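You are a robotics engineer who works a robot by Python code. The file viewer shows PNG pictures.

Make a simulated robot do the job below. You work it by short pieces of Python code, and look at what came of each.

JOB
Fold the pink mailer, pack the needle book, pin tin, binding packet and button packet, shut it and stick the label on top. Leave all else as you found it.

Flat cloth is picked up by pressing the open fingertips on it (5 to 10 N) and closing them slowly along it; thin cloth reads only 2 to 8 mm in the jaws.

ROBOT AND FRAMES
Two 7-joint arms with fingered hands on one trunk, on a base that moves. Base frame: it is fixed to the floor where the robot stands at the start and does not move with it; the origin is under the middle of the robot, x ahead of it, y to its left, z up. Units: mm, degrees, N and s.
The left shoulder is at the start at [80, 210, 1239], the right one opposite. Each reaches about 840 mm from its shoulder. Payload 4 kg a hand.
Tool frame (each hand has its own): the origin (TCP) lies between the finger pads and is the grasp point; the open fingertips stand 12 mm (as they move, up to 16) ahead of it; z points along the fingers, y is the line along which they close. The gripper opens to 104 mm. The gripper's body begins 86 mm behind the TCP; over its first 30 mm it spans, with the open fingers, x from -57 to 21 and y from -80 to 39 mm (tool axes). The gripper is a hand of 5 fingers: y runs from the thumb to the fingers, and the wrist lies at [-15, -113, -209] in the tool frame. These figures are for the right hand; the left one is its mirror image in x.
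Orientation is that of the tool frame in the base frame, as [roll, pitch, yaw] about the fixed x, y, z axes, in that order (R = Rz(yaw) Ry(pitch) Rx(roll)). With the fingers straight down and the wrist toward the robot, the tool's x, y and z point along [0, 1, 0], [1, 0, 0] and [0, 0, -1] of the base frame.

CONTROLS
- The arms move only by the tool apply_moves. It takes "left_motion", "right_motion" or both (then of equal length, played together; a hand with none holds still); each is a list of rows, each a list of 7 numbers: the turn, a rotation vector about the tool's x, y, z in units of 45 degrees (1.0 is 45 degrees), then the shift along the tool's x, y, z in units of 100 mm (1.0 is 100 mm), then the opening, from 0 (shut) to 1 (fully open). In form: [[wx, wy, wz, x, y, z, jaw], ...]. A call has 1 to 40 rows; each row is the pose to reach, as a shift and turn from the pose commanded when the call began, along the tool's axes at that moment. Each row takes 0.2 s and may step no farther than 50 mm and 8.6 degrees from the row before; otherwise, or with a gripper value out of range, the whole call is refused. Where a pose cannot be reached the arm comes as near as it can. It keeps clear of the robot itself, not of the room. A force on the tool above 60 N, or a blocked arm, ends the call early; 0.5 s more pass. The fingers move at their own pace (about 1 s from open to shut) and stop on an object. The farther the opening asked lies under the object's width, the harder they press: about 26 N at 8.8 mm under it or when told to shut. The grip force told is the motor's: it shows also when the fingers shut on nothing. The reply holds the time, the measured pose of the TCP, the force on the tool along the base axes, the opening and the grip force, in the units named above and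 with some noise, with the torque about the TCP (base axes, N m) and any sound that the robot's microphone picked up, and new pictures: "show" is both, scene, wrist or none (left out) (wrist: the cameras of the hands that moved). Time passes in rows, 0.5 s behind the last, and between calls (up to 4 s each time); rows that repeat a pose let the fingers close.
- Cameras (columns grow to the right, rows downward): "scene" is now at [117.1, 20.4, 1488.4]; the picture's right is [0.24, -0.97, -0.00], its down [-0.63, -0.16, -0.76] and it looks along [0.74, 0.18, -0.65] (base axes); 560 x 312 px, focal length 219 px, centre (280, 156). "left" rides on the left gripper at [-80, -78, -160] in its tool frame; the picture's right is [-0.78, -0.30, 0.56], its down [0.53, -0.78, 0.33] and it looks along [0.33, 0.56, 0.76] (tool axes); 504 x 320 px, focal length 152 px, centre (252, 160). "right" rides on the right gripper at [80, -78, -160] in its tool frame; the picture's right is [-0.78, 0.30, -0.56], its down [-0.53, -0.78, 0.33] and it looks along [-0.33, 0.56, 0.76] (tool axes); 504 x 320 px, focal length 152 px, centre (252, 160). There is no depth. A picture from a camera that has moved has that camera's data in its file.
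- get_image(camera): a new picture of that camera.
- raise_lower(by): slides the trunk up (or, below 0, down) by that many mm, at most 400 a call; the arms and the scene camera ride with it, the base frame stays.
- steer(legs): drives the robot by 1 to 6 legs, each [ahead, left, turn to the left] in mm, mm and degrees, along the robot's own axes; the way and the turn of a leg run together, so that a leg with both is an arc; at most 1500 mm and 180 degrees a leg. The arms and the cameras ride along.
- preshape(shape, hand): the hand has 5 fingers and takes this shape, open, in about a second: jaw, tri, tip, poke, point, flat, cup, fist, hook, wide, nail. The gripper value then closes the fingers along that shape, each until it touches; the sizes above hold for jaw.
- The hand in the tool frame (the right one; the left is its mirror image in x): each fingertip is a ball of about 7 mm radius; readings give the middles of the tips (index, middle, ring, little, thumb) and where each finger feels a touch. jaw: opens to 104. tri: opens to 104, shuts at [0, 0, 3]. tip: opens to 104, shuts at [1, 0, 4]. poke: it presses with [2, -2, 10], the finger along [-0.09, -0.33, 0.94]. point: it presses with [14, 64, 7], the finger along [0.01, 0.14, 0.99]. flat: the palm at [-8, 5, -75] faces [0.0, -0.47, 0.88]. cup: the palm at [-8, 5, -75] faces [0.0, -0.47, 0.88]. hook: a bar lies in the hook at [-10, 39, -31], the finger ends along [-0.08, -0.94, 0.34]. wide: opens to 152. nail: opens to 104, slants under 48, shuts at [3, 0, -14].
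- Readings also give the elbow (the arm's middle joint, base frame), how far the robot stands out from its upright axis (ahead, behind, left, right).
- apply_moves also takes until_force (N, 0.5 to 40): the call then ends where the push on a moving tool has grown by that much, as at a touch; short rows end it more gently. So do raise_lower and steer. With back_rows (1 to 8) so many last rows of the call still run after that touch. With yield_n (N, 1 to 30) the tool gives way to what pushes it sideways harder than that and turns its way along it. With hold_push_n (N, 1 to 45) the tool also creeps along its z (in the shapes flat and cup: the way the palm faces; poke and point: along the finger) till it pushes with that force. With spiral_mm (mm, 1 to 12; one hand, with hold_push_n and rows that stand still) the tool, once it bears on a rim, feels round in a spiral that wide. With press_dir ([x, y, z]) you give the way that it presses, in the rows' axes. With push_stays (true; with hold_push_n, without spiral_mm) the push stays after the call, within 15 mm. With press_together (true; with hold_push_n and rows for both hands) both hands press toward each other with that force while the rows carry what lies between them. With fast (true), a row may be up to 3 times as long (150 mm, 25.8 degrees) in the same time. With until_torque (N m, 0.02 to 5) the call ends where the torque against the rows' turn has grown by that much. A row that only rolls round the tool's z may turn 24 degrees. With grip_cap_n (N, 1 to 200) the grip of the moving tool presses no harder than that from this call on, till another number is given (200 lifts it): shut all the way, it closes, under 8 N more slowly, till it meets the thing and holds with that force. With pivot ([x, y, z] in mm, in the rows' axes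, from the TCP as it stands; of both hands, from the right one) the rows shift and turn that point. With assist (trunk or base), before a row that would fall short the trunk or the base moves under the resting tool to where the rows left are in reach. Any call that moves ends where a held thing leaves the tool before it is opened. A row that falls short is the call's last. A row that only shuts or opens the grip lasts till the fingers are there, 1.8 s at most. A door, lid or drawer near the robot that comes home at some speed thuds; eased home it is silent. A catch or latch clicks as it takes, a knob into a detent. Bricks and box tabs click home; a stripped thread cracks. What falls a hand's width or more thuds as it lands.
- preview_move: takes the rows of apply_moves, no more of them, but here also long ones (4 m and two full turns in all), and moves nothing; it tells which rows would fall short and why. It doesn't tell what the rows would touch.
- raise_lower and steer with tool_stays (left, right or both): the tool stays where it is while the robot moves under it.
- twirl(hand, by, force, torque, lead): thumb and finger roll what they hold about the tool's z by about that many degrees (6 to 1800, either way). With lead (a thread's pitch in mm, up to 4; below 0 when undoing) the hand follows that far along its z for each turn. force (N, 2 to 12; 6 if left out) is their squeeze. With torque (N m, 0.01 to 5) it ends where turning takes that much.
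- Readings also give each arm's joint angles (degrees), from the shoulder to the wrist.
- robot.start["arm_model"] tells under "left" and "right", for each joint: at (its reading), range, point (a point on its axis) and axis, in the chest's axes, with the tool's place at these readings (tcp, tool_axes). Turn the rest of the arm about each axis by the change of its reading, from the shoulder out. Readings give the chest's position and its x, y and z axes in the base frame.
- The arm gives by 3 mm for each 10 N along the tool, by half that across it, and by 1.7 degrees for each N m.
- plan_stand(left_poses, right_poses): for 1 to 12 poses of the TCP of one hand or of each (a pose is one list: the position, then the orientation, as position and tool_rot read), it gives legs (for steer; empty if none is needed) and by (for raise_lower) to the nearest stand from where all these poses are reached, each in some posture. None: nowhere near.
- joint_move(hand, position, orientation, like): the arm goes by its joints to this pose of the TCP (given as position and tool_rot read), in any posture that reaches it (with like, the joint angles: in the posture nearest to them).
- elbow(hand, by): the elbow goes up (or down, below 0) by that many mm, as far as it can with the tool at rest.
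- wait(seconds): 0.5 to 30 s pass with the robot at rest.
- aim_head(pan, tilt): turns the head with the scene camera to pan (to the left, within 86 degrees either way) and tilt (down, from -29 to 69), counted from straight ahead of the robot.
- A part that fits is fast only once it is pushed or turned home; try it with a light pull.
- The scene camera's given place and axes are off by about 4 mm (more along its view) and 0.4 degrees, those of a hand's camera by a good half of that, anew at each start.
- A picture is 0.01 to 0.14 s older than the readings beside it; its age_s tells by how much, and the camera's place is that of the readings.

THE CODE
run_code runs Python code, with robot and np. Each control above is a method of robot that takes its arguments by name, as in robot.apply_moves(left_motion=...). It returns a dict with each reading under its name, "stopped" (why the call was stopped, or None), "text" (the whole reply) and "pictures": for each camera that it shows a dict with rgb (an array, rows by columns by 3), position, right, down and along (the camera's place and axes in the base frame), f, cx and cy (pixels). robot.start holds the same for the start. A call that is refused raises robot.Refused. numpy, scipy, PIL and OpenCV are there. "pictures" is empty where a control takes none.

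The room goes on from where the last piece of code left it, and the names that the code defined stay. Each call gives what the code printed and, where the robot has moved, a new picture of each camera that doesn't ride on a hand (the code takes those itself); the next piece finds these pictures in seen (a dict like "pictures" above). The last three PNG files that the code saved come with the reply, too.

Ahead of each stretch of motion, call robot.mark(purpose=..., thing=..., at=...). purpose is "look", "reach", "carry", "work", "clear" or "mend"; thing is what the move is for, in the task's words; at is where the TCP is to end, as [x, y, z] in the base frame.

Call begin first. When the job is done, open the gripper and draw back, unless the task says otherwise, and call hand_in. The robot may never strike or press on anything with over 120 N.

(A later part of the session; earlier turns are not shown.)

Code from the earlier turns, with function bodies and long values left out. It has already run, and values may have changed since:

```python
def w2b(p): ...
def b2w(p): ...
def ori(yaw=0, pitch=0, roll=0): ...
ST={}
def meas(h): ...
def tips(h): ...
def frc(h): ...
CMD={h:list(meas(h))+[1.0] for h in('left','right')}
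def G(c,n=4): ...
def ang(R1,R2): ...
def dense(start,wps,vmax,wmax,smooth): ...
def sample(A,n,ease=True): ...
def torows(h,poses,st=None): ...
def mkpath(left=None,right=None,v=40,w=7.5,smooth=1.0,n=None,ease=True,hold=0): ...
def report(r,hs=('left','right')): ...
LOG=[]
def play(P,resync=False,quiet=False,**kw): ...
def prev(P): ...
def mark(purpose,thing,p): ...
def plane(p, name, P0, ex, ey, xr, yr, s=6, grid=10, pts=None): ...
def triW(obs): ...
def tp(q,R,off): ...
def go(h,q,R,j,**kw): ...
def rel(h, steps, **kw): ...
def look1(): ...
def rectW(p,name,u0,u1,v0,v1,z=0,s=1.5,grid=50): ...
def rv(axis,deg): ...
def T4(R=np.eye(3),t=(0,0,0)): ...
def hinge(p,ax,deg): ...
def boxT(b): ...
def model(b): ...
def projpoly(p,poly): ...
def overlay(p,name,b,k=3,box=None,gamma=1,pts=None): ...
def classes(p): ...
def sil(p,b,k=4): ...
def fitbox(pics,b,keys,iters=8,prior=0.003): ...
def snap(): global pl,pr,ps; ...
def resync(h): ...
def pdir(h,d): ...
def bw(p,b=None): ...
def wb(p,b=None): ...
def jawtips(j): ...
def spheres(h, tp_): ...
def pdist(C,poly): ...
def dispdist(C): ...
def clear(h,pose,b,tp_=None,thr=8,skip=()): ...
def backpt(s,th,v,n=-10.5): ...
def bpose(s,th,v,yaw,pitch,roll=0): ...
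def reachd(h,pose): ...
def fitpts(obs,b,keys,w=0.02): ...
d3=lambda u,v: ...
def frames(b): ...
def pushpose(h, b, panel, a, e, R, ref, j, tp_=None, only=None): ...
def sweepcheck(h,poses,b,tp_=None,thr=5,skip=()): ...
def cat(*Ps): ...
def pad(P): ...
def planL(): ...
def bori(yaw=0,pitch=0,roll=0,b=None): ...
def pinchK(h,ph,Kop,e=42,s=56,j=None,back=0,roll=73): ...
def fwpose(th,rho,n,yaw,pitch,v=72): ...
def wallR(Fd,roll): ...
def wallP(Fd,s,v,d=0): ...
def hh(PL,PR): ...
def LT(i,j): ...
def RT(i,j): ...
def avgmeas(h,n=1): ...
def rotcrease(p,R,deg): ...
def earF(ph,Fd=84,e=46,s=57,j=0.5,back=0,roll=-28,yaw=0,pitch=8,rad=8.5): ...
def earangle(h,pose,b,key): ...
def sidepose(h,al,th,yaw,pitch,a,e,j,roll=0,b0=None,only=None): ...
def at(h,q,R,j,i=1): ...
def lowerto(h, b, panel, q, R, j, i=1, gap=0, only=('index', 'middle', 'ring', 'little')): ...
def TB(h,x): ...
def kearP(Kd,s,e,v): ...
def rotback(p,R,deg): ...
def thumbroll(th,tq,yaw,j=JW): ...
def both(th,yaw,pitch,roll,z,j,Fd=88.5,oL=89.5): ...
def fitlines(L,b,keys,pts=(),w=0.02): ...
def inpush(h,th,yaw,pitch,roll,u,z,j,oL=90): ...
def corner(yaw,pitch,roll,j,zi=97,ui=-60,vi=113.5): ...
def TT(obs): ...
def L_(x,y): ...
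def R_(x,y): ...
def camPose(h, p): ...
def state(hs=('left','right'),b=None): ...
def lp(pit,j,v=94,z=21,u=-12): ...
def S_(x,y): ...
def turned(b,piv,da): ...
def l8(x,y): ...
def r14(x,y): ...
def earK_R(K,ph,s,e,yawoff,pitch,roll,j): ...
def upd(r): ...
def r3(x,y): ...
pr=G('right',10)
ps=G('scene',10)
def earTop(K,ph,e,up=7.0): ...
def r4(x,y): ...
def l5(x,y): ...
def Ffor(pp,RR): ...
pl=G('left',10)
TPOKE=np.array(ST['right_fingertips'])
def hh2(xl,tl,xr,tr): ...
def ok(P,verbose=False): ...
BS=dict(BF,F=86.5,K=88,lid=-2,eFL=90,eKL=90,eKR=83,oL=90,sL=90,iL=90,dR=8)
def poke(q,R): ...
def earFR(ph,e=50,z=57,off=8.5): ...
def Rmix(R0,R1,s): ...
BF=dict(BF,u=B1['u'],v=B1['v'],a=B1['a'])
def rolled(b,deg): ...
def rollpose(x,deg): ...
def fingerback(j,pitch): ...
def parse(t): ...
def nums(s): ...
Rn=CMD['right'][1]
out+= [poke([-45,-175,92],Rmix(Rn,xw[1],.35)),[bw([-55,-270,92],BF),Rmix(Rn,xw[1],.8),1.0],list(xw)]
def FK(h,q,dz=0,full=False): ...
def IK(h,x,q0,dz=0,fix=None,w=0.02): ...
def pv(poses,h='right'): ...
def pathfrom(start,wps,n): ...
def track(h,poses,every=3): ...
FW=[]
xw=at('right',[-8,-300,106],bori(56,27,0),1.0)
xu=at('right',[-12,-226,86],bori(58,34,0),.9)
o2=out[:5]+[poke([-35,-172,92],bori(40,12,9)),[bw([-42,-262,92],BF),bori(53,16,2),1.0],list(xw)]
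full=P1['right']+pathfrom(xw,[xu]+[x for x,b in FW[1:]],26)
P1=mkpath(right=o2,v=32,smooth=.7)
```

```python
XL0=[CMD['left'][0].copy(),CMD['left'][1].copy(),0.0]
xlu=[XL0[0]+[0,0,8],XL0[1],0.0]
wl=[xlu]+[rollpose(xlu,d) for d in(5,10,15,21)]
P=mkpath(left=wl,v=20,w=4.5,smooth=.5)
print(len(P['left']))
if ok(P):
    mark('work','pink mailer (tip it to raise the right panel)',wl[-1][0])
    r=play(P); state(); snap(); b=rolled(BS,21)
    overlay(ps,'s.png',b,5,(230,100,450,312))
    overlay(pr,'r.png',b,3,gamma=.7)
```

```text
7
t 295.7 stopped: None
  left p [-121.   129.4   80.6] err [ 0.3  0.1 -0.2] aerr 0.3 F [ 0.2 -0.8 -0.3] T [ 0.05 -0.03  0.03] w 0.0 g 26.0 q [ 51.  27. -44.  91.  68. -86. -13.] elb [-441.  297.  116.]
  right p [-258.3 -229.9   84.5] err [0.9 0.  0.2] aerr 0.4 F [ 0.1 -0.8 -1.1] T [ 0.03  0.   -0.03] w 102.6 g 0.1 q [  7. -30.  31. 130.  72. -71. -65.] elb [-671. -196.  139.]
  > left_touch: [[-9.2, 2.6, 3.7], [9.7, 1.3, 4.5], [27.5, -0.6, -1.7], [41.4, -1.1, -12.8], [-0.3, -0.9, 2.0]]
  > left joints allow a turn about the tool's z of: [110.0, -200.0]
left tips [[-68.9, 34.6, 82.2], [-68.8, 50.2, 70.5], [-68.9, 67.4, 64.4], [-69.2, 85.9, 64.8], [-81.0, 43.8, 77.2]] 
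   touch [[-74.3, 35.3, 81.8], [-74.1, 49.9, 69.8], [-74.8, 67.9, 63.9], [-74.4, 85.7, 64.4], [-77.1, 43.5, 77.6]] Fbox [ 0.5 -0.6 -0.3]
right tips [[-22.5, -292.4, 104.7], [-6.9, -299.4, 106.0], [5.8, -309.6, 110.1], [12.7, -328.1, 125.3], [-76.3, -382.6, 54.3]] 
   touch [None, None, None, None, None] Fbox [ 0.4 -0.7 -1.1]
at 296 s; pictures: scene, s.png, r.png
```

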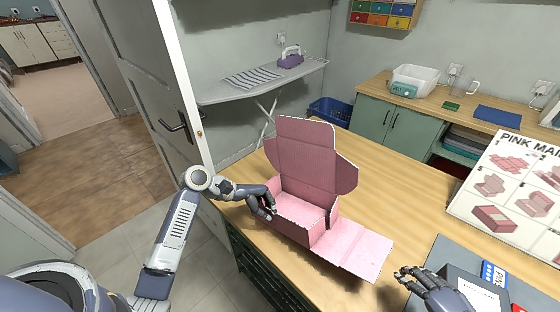

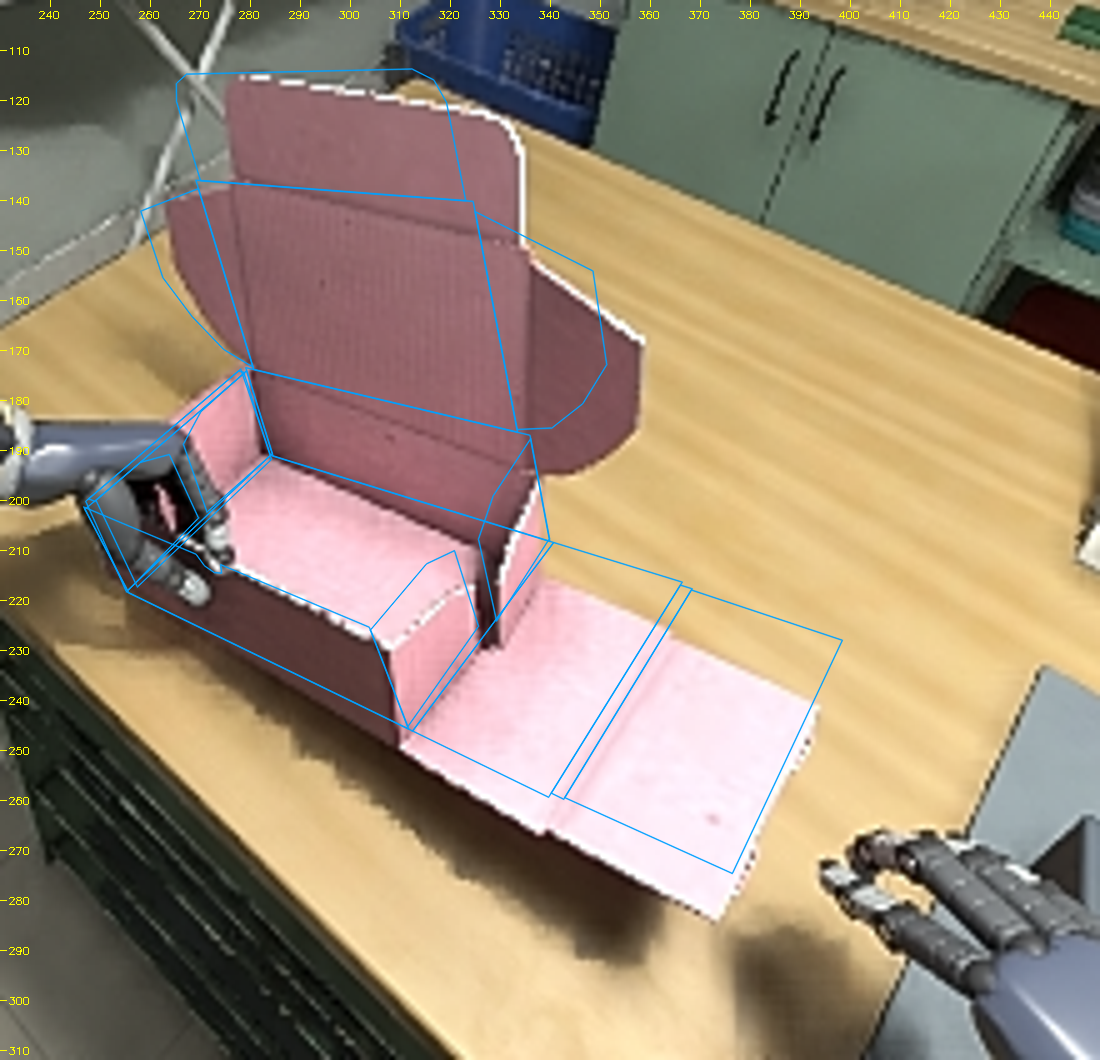

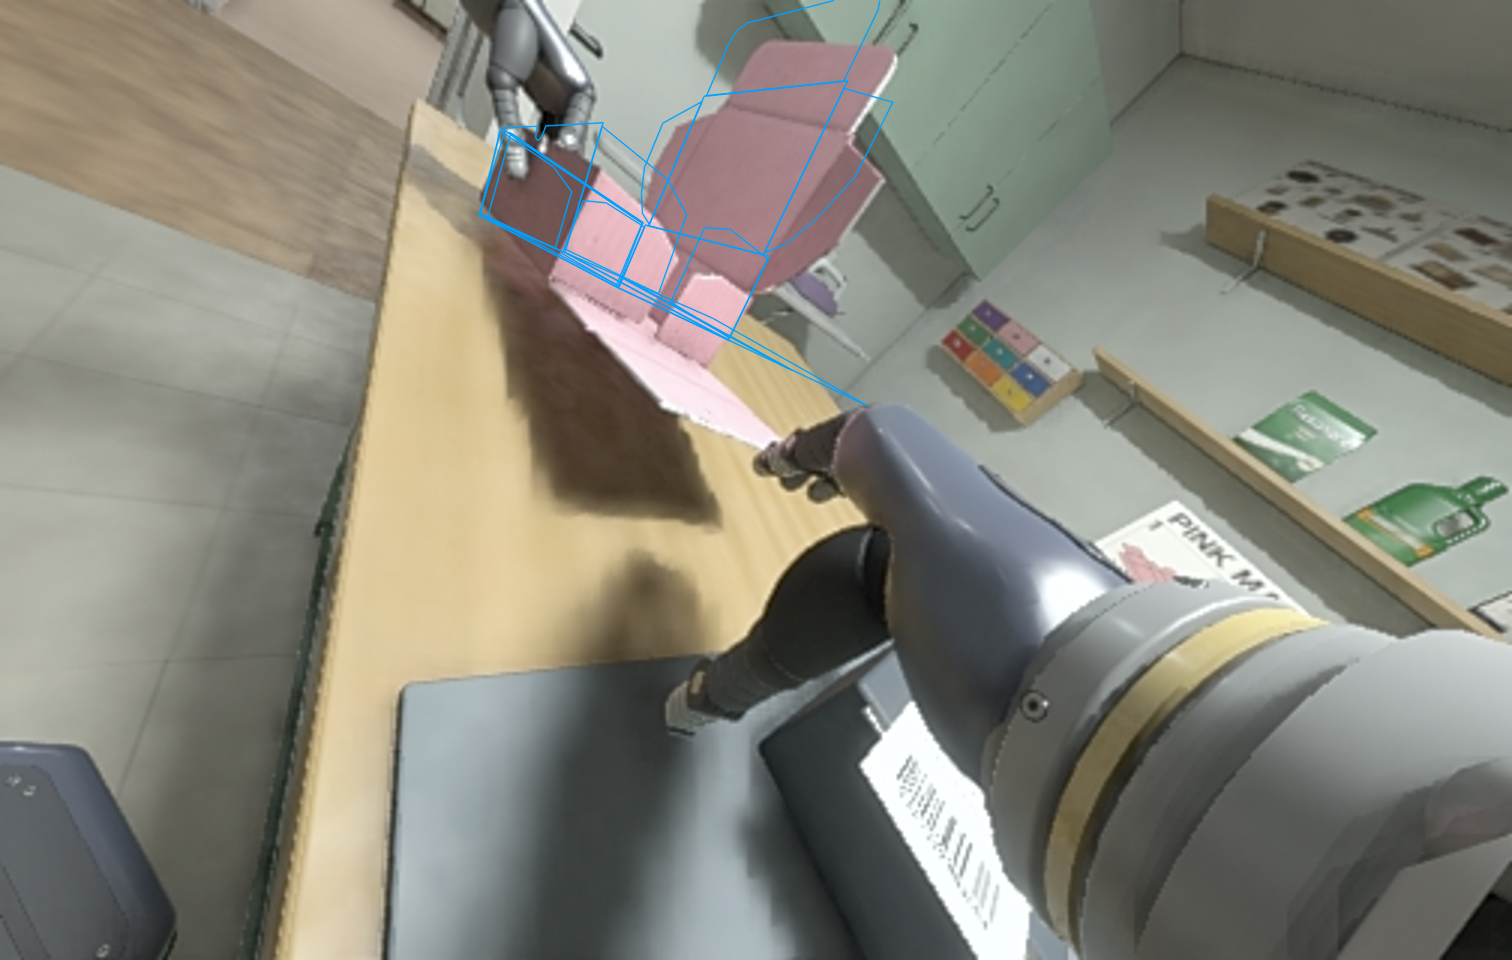

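```python
overlay(pl,'l.png',None,3,gamma=.7)
overlay(pr,'r.png',None,7,(150,30,310,180),gamma=.8)
obs=[(ps,'iR',2,(394.2,241)),(ps,'iR',3,(373.4,284.2)),(ps,'oR',3,(338.7,266.8)),(ps,'bottom',0,(310,249.5)),(ps,'front',8,(308.2,230)),(ps,'dR',2,(358.7,168)),(ps,'dL',2,(263.5,141.7)),
     (pr,'iR',3,(657/3,403/3)),(pr,'oR',3,(584/3,328/3)),(pr,'bottom',0,(549/3,284/3)),(pr,'dR',2,(884/3,178/3)),(pr,'front',8,(600/3,165/3))]
B2=fitpts(obs,rolled(BS,15),['u','v','z','a','rx','ry','oR','F'])
print(wb(model(B2)['iR'],BF).round(),wb(model(B2)['bottom'],BF).round())
```

```text
{'u': -68.0, 'v': 67.6, 'z': 27.1, 'a': -26.1, 'rx': -13.8, 'ry': 4.6, 'oR': -0.5, 'F': 88.1} res [-0.4  0.7 -0.3  0.7 -0.7 -0.2  1.1  1.2 -0.6  0.1 -0.2 -1.2 -0.  -0.8
  0.5 -0.1  1.2  0.1 -0.6 -0.5  0.3  0.1 -0.3  1. ]
[[ -74. -184.   79.]
 [  72. -186.   67.]
 [  70. -260.   85.]
 [ -71. -258.   96.]] [[ -78. -101.   59.]
 [  75. -103.   47.]
 [  74.  124.   -8.]
 [ -79.  127.    4.]]
at 296 s; pictures: l.png, r.png
```

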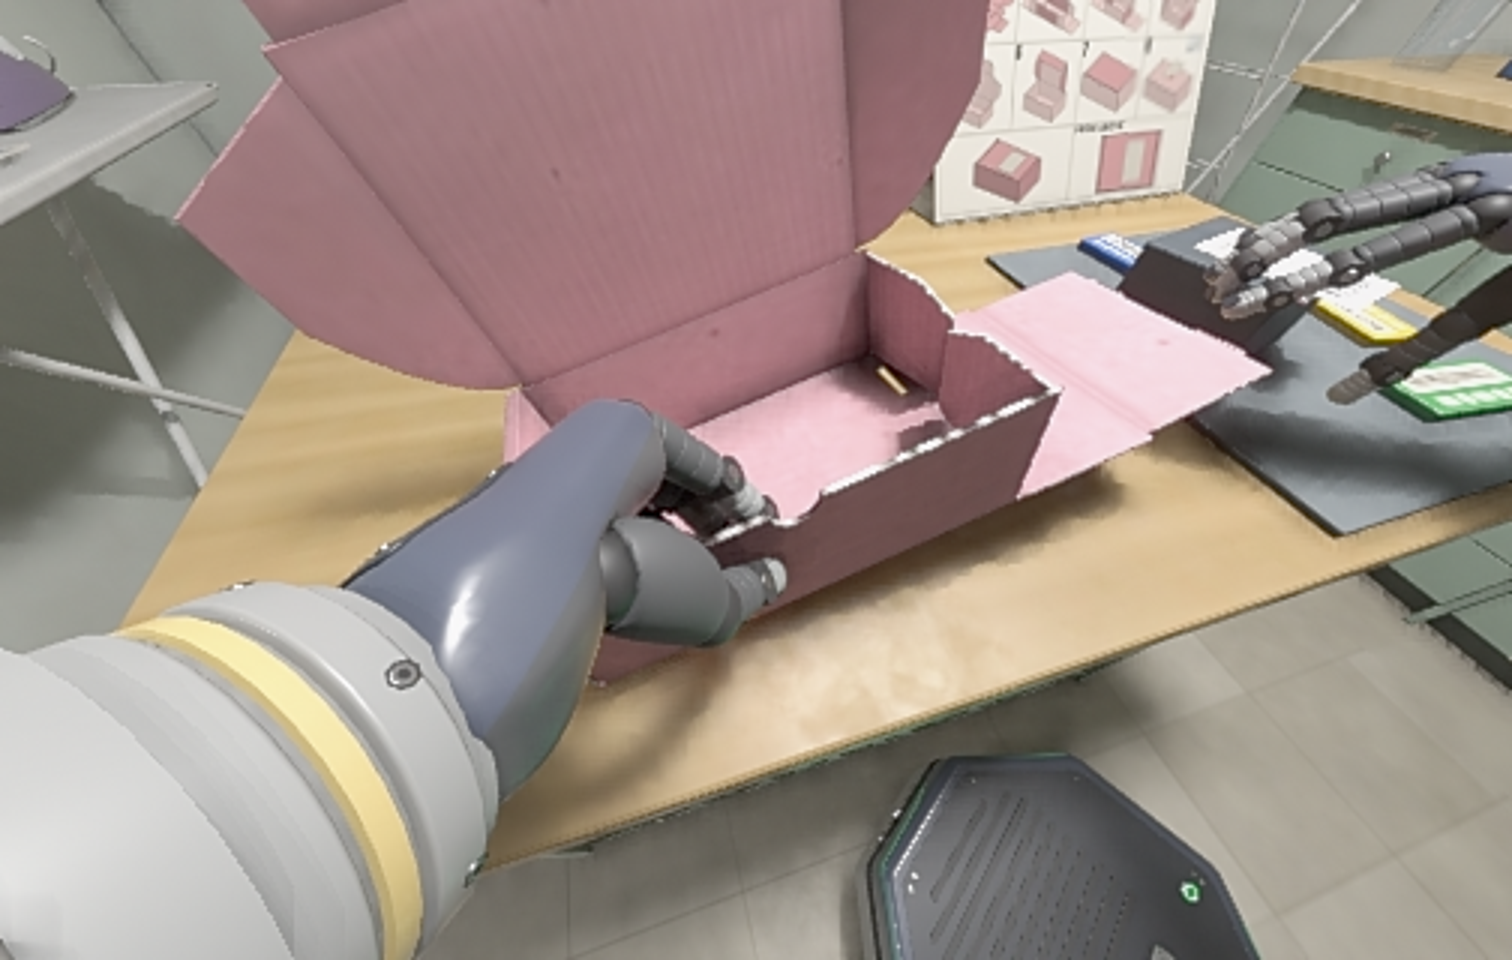

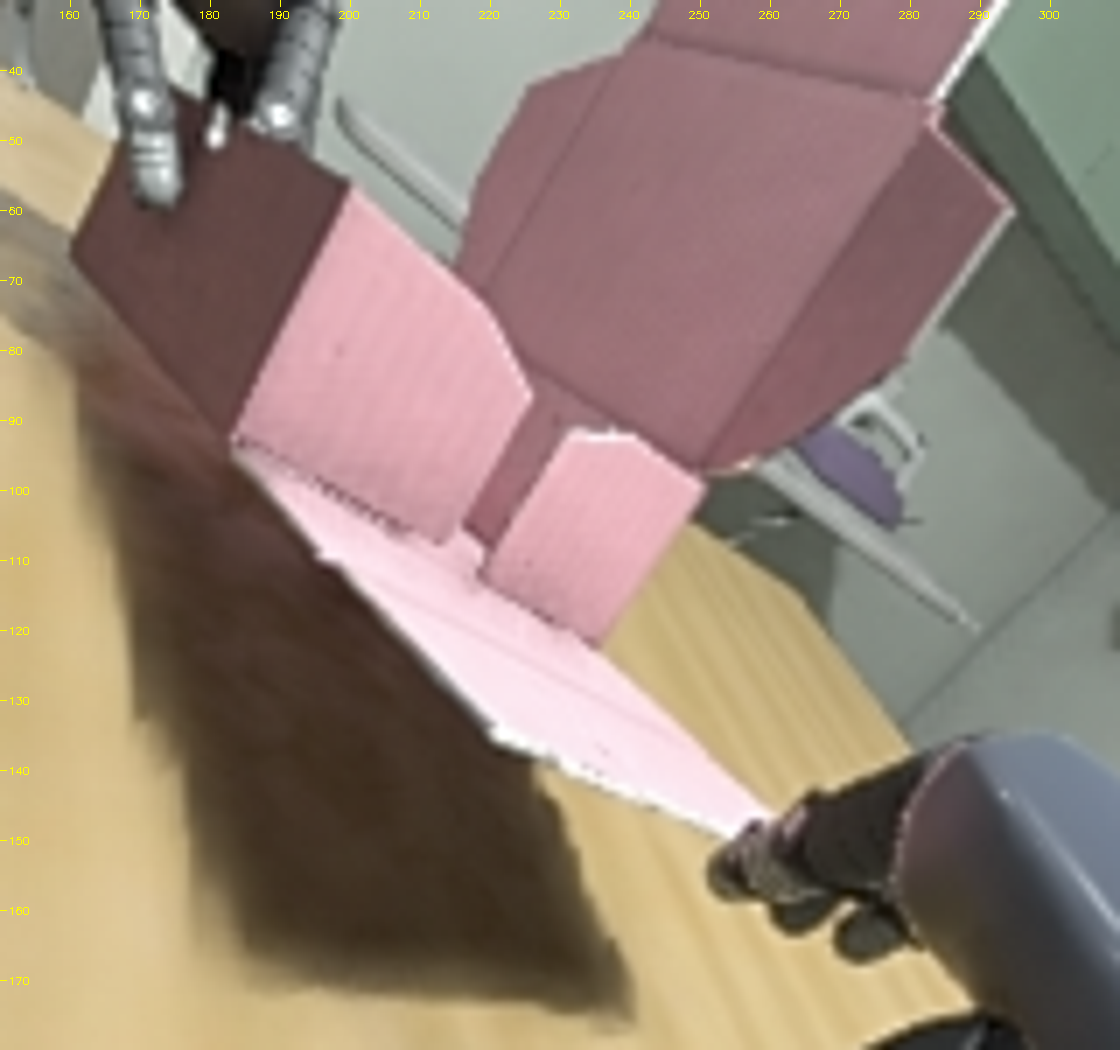

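```python
xd=at('right',[-10,-285,80],bori(57,32,0),.85); xu=at('right',[-12,-224,77],bori(58,35,0),.8)
print(clear('right',xd,B2,thr=20),clear('right',xu,rolled(BS,19),thr=20),TB('right',xu).round().tolist())
Pr=mkpath(right=[xd,xu],v=22,smooth=.8); Pl=mkpath(left=[rollpose(xlu,27)],n=3)
n=len(Pr['right']); P={'right':Pr['right'],'left':Pl['left']+[Pl['left'][-1]]*(n-3)}
print(n)
if ok(P):
    mark('reach','right side panel of the pink mailer',xu[0])
    r=play(P); state(); snap()
    overlay(ps,'s.png',None,5,(230,100,450,312))
    overlay(pr,'r.png',None,3,gamma=.7); overlay(pl,'l.png',None,3,gamma=.7)
```

```text
{'index>iR': 17, 'indextip>iR': 13, 'thumbtip>table': 20} {'index>iR': -8, 'middle>iR': -8, 'ring>iR': 0, 'little>iR': 11, 'littletip>iR': 19, 'palm>iR': 5, 'thumbtip>table': 15} [[-27.0, -216.0, 77.0], [-12.0, -224.0, 77.0], [1.0, -234.0, 81.0], [8.0, -252.0, 94.0], [-64.0, -287.0, 23.0]]
6
t 298.1 stopped: None
  left p [-117.7  138.3   89. ] err [-0.2  1.   1.1] aerr 0.2 F [-0.5  0.2  0.8] T [-0.01 -0.01  0.04] w 0.0 g 26.0 q [ 50.  29. -42.  86.  73. -88. -13.] elb [-437.  303.  118.]
  right p [-218.3 -156.6   53.4] err [ 1.  -1.9 -0.5] aerr 0.3 F [-0.2  0.7 -0.1] T [-0.01  0.02 -0.05] w 84.9 g 0.0 q [  7. -32.  11. 121.  72. -51. -75.] elb [-680. -207.  145.]
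  > left_touch: [[-7.6, 4.3, 4.6], [9.8, 1.0, 4.2], [26.0, -1.3, -1.6], [42.1, -3.0, -12.5], [1.3, -0.8, 2.2]]
  > left joints allow a turn about the tool's z of: [90.0, -180.0]
  > right joints allow a turn about the tool's z of: [20.0, -80.0]
left tips [[-68.6, 46.4, 88.9], [-69.9, 59.5, 77.6], [-69.8, 75.3, 70.6], [-72.2, 95.0, 67.9], [-81.8, 53.1, 85.7]] 
   touch [[-73.2, 45.5, 89.5], [-75.2, 58.7, 77.8], [-76.5, 74.6, 71.0], [-77.2, 93.8, 67.9], [-77.7, 53.9, 85.0]] Fbox [-0.5 -0.   0.8]
right tips [[-24.0, -215.1, 76.6], [-10.7, -225.0, 76.5], [2.6, -234.7, 80.1], [9.5, -251.2, 90.7], [-63.5, -289.4, 20.7]] 
   touch [None, None, None, None, None] Fbox [-0.5  0.6 -0.1]
at 298 s; pictures: scene, s.png, r.png, l.png
```

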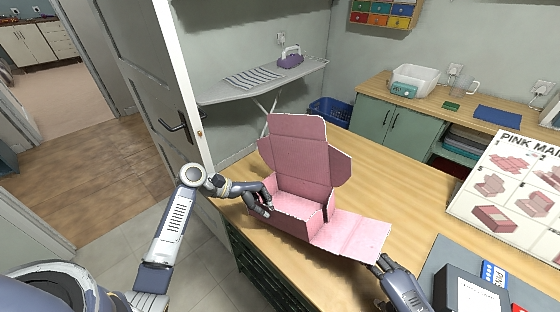

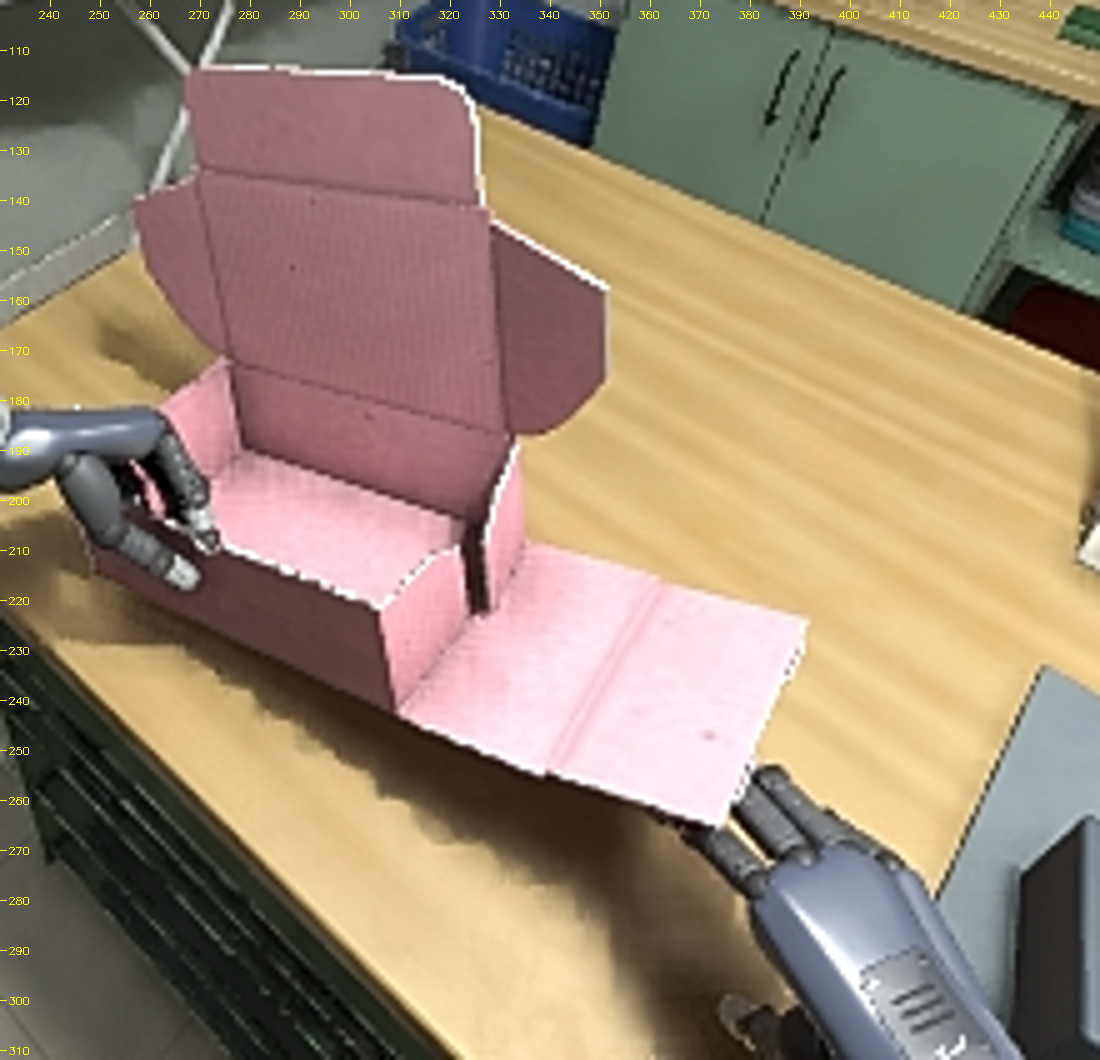

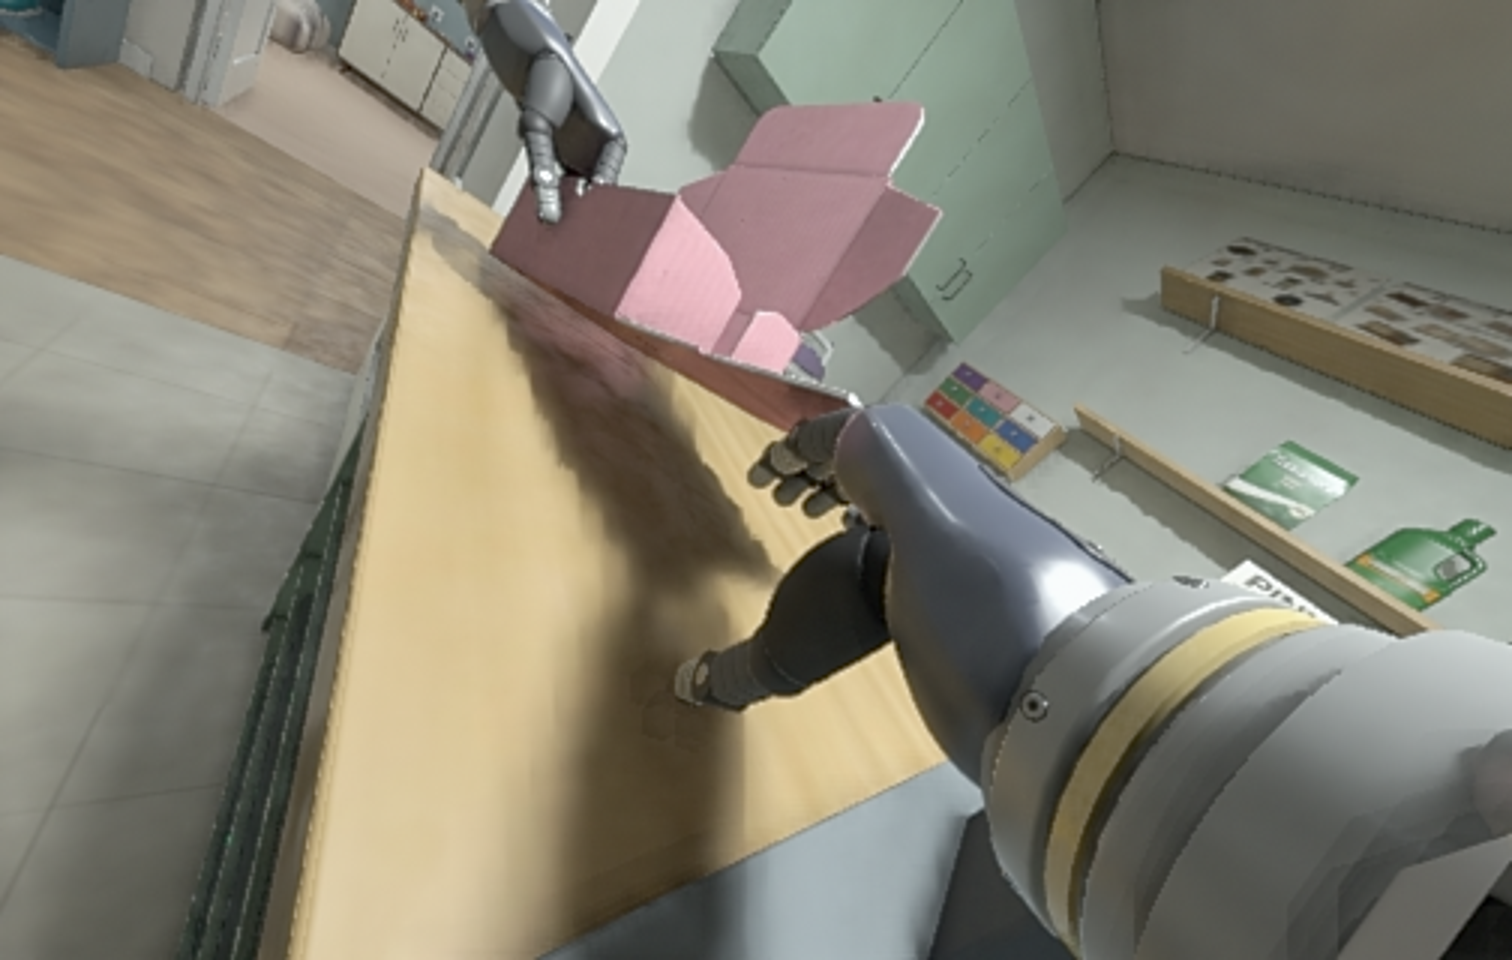

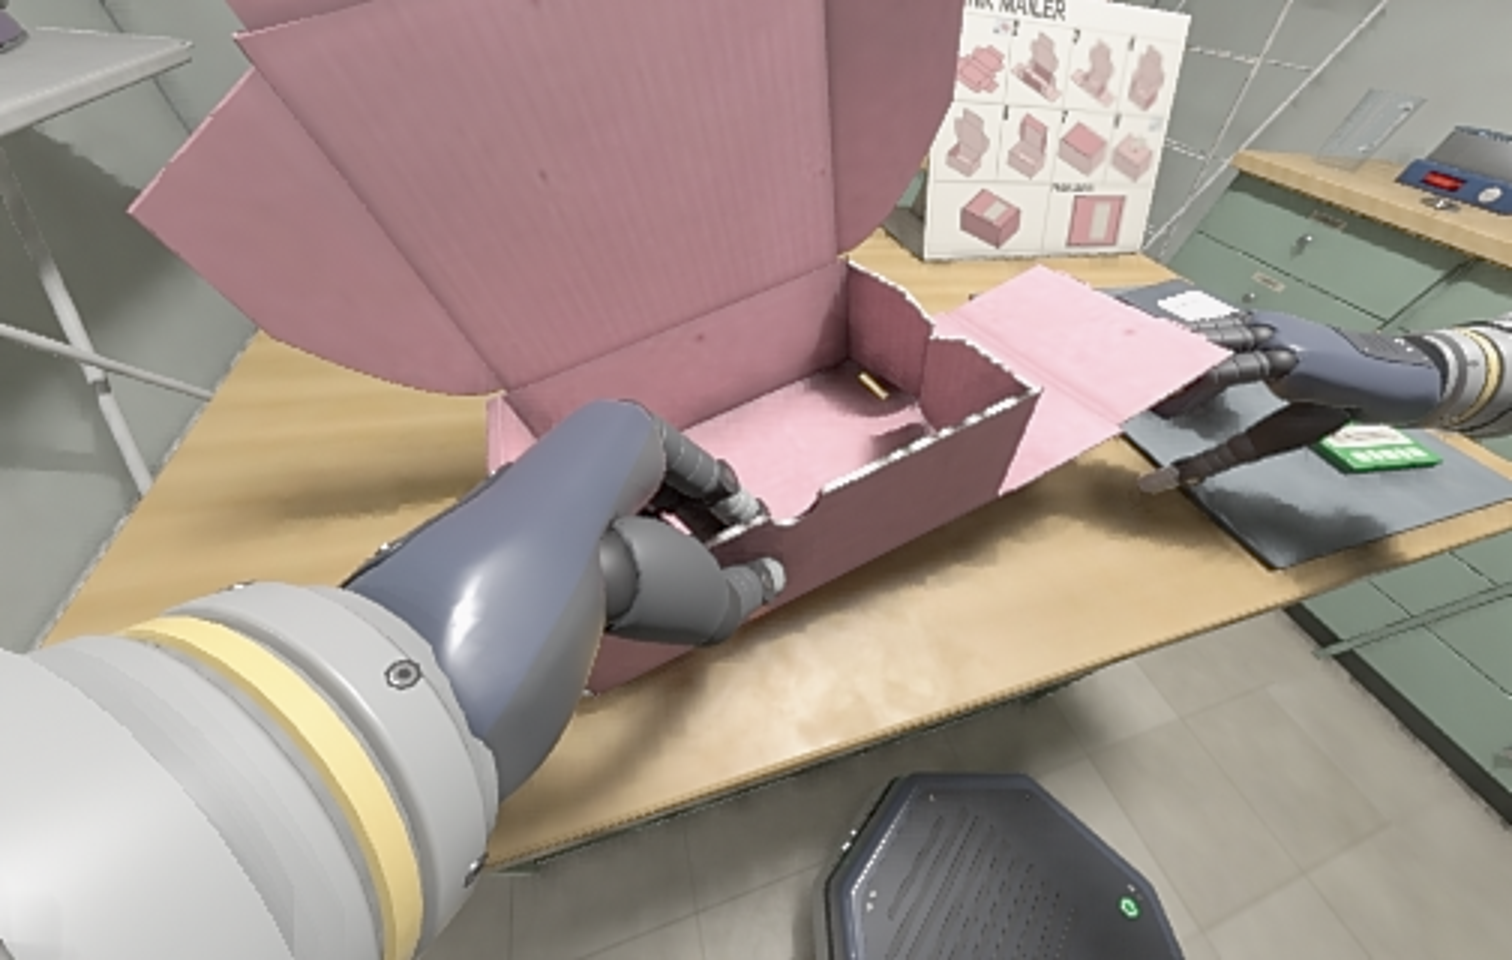

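```python
x1=at('right',[-14,-206,86],bori(60,35,0),.8)
wl=[rollpose(xlu,d) for d in(20,13,6,0)]+[[XL0[0]+[0,0,-1],XL0[1],0.0]]
P=mkpath(left=wl,right=[x1],v=20,w=4.5,smooth=.5)
print(len(P['left']))
if ok(P):
    mark('work','right side wall of the pink mailer',x1[0])
    r=play(P); state(); snap(); b=dict(BS,oR=50)
    overlay(ps,'s.png',b,5,(230,100,450,312))
    overlay(pr,'r.png',b,3,gamma=.7); overlay(pl,'l.png',b,3,gamma=.7)
```

```text
8
t 300.9 stopped: None
  left p [-132.3  109.4   47.8] err [-0.7  2.   7.3] aerr 0.5 F [ 1.   2.4 14.4] T [-0.06 -0.03  0.  ] w 0.0 g 25.6 q [ 52.  19. -54. 104.  43. -81. -13.] elb [-467.  273.   99.]
  right p [-212.7 -137.8   62.7] err [ 0.3  1.2 -0.2] aerr 0.5 F [-0.1 -1.9 -0.8] T [ 0.09 -0.04 -0.02] w 85.1 g 0.2 q [  6. -30.   8. 122.  68. -50. -71.] elb [-672. -209.  138.]
  > left_touch: [[-5.8, 3.3, 4.1], [11.0, 0.5, 4.4], [26.2, -0.9, -1.8], -, [0.8, -0.4, 2.4]]
  > right_touch: [-, [-5.8, 68.5, -36.6], -, -, -]
  > left joints allow a turn about the tool's z of: [170.0, -80.0]
  > right joints allow a turn about the tool's z of: [30.0, -80.0]
left tips [[-71.6, 16.5, 44.1], [-70.7, 31.1, 39.9], [-72.5, 48.1, 41.0], [-72.4, 66.2, 46.7], [-83.6, 21.6, 44.1]] 
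   touch [[-74.9, 15.2, 44.1], [-76.5, 31.4, 39.1], [-77.0, 47.8, 40.9], None, [-78.2, 22.2, 43.8]] Fbox [-0.1  2.7 14.4]
right tips [[-27.9, -195.4, 86.1], [-14.5, -205.0, 86.0], [-0.9, -214.3, 89.5], [6.5, -230.7, 100.1], [-65.5, -270.4, 29.8]] 
   touch [None, [-21.8, -208.6, 130.5], None, None, None] Fbox [ 0.7 -1.8 -0.8]
at 301 s; pictures: scene, s.png, r.png, l.png
```

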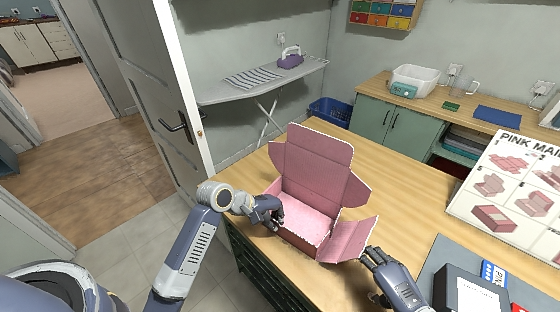

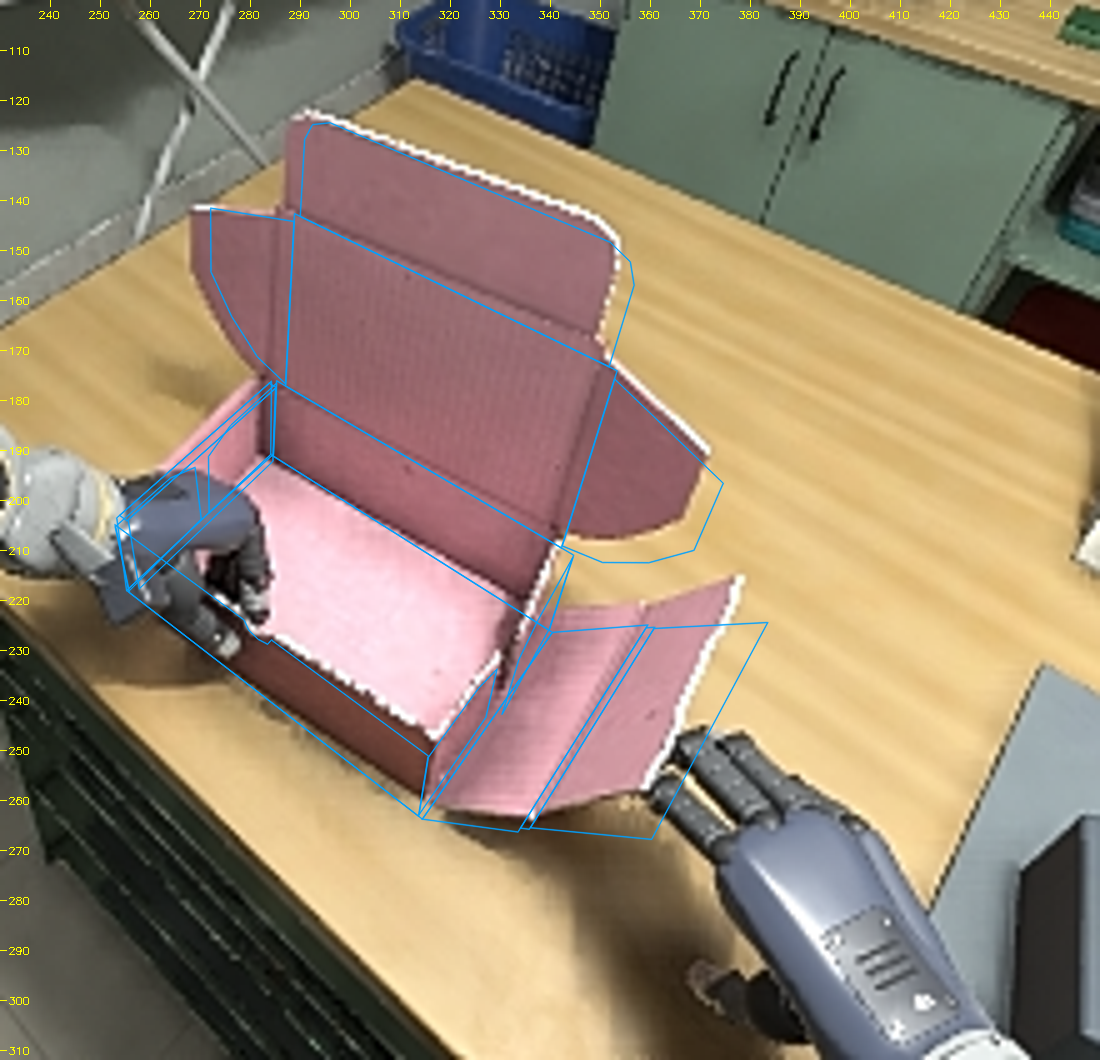

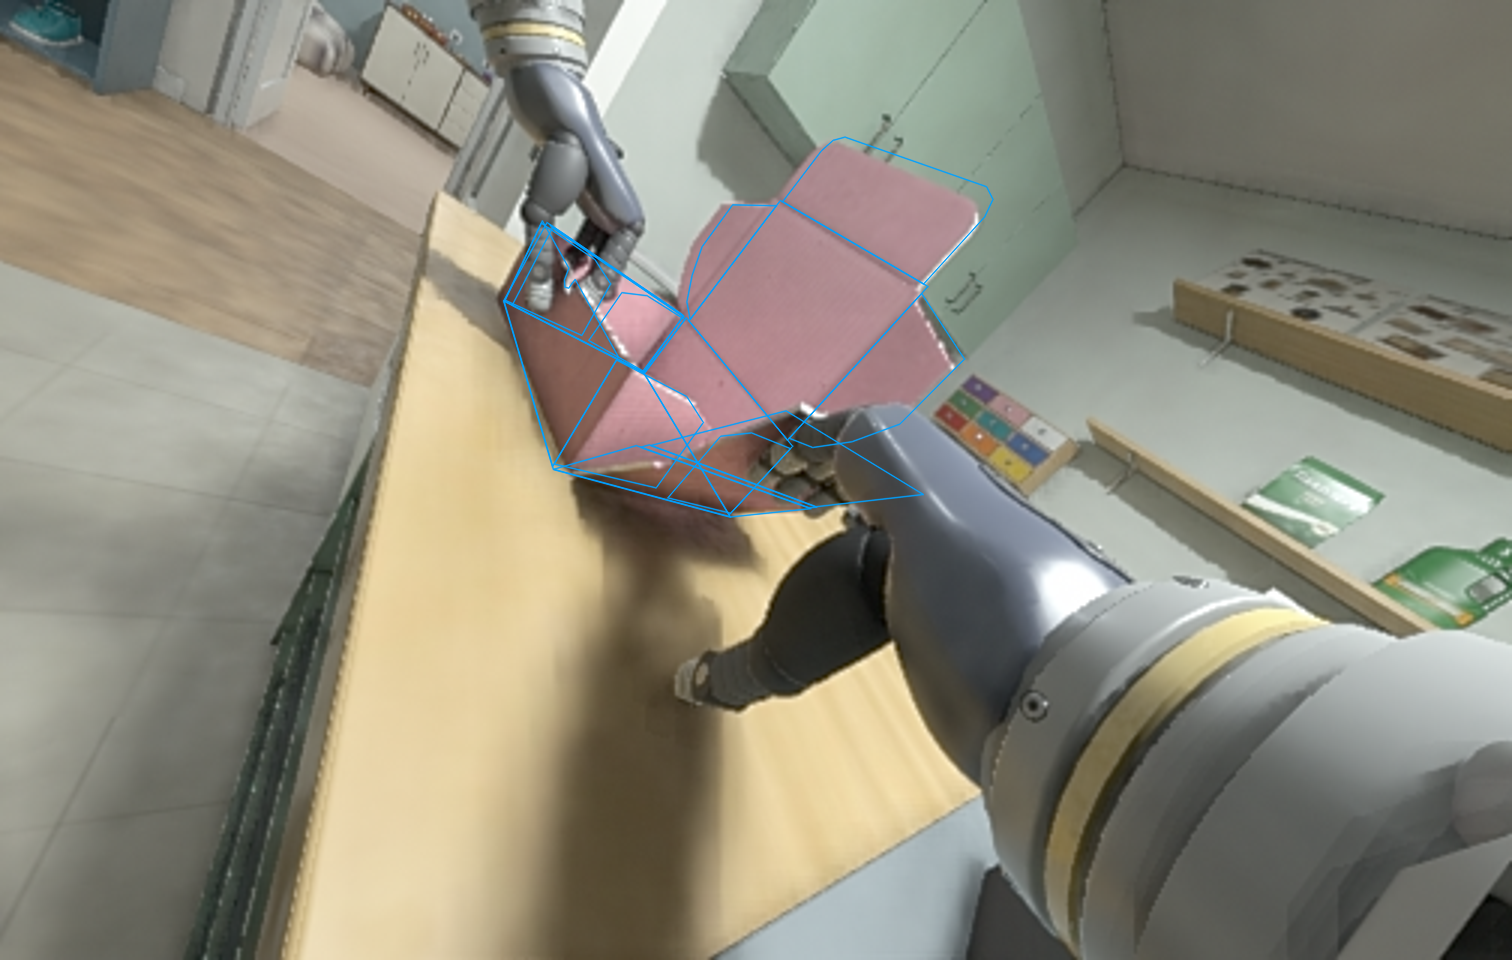

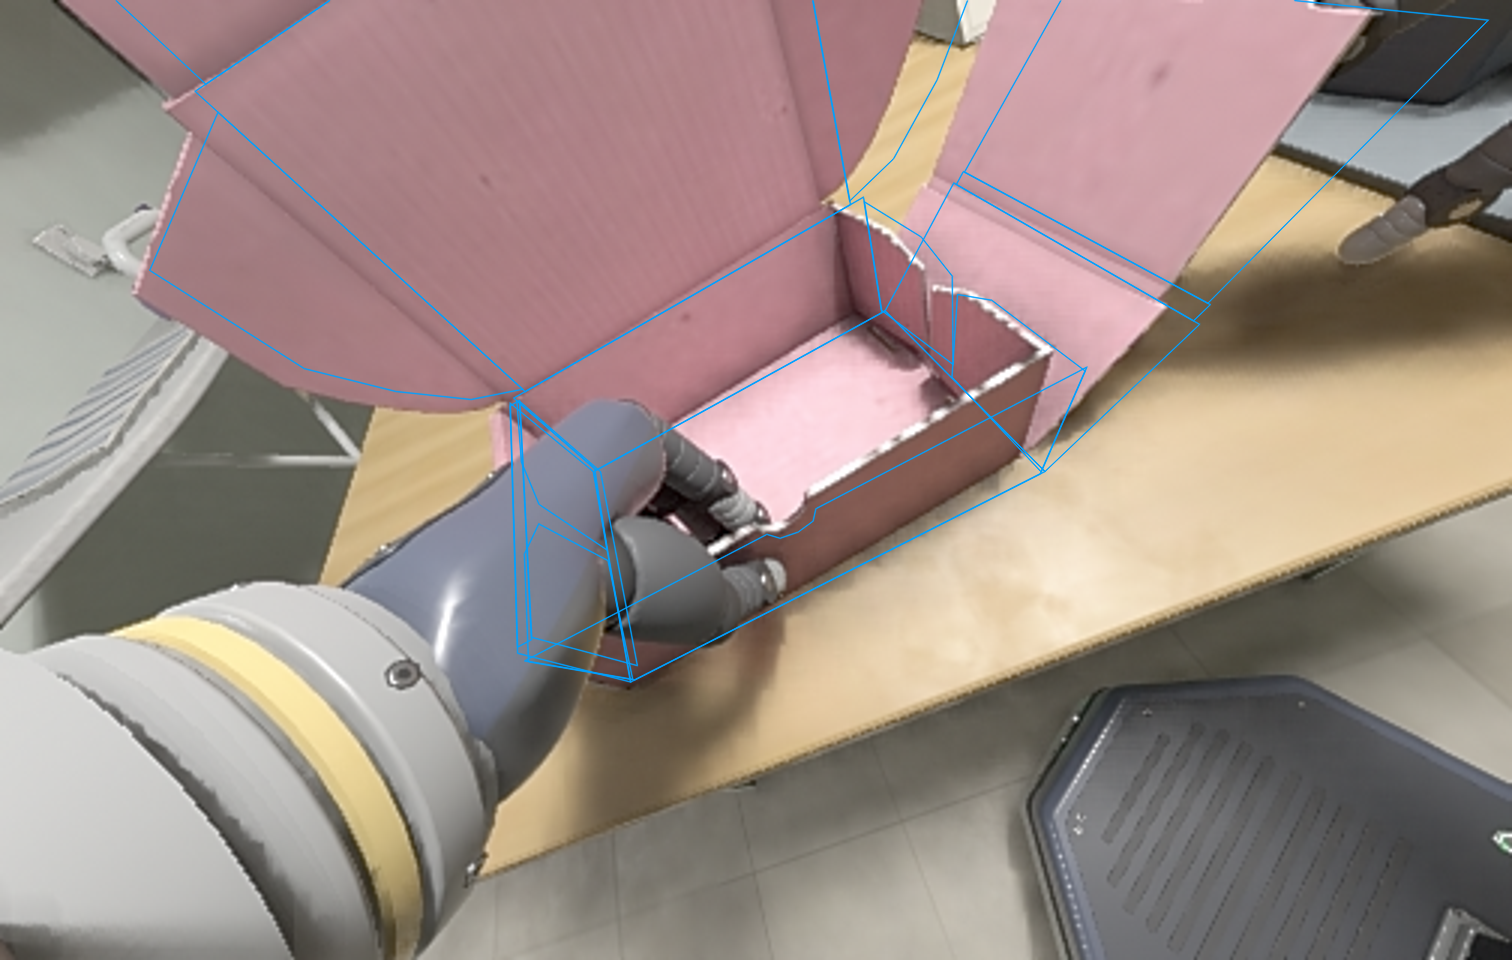

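```python
obs=[(ps,'iR',2,(378,215)),(ps,'iR',3,(359,258)),(ps,'oR',2,(358.3,220.6)),(ps,'oR',3,(336,263)),(ps,'front',8,(317,247.5)),(ps,'dR',2,(372,190)),(ps,'dL',2,(268.3,141.5)),
     (pl,'oR',2,(922/3,184/3)),(pl,'oR',3,(1165/3,308/3)),(pl,'bottom',0,(1027/3,452/3)),(pl,'front',8,(1052/3,349/3)),(pl,'back',1,(832/3,204/3)),(pl,'iR',3,(1375/3,12/3)),(pl,'front',7,(806/3,497/3)),
     (pr,'oR',3,(660/3,465/3)),(pr,'bottom',0,(560/3,468/3)),(pr,'front',8,(632/3,367/3)),(pr,'front',1,(498/3,298/3)),(pr,'dR',2,(955/3,366/3))]
b=dict(BS,oR=42,sR=8,iR=8)
B2=fitpts(obs,b,['u','v','a','oR','sR','F','K','lid'])
B3=fitpts(obs,B2,['u','v','z','rx','ry','a','oR','sR','F','K','lid'])
overlay(pl,'l.png',B2,3,gamma=.7); state(b=B2)
```

```text
{'u': -65.5, 'v': 61.7, 'a': -21.2, 'oR': 45.3, 'sR': 8.5, 'F': 88.1, 'K': 88.3, 'lid': -2.0} res [ 0.4 -0.7  0.4 -0.8  0.3  0.   1.  -0.1  0.6 -0.6  0.2 -0.5 -0.7 -0.5
  0.9  1.6 -0.3  0.3 -1.   1.5  0.5 -0.1  0.2 -0.6  0.4 -0.3 -0.4  0.8
 -0.6 -0.4  3.5  1.1  1.6 -0.7 -0.3 -0.1  0.8 -1.8]
{'u': -66.1, 'v': 61.3, 'z': 0.2, 'rx': 0.0, 'ry': 0.5, 'a': -21.3, 'oR': 46.3, 'sR': 6.8, 'F': 88.3, 'K': 86.0, 'lid': 1.7} res [ 0.5 -0.3  0.5 -0.8  0.1  0.3  0.8 -0.2  0.8 -0.5  0.4  0.  -0.1 -0.2
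  1.   2.3 -0.4  0.5 -0.5  1.9  0.5 -0.  -0.  -0.2  0.1 -0.1 -0.1  0.6
 -0.9 -0.9  3.   1.5  1.6 -0.2 -0.4  0.1  0.3 -0.5]
left tips [[-73.6, 14.4, 44.1], [-71.7, 28.8, 39.9], [-72.3, 46.0, 41.0], [-70.8, 63.9, 46.7], [-85.2, 20.3, 44.1]] 
   touch [[-77.0, 13.3, 44.1], [-77.4, 29.6, 39.1], [-76.7, 45.9, 40.9], None, [-79.7, 20.5, 43.8]] Fbox [ 0.1  2.7 14.4]
right tips [[-45.4, -200.1, 86.1], [-32.6, -210.7, 86.0], [-19.8, -221.0, 89.5], [-13.6, -237.8, 100.1], [-88.2, -272.2, 29.8]] 
   touch [None, [-40.2, -213.7, 130.5], None, None, None] Fbox [ 0.6 -1.8 -0.8]
at 301 s; pictures: l.png
```

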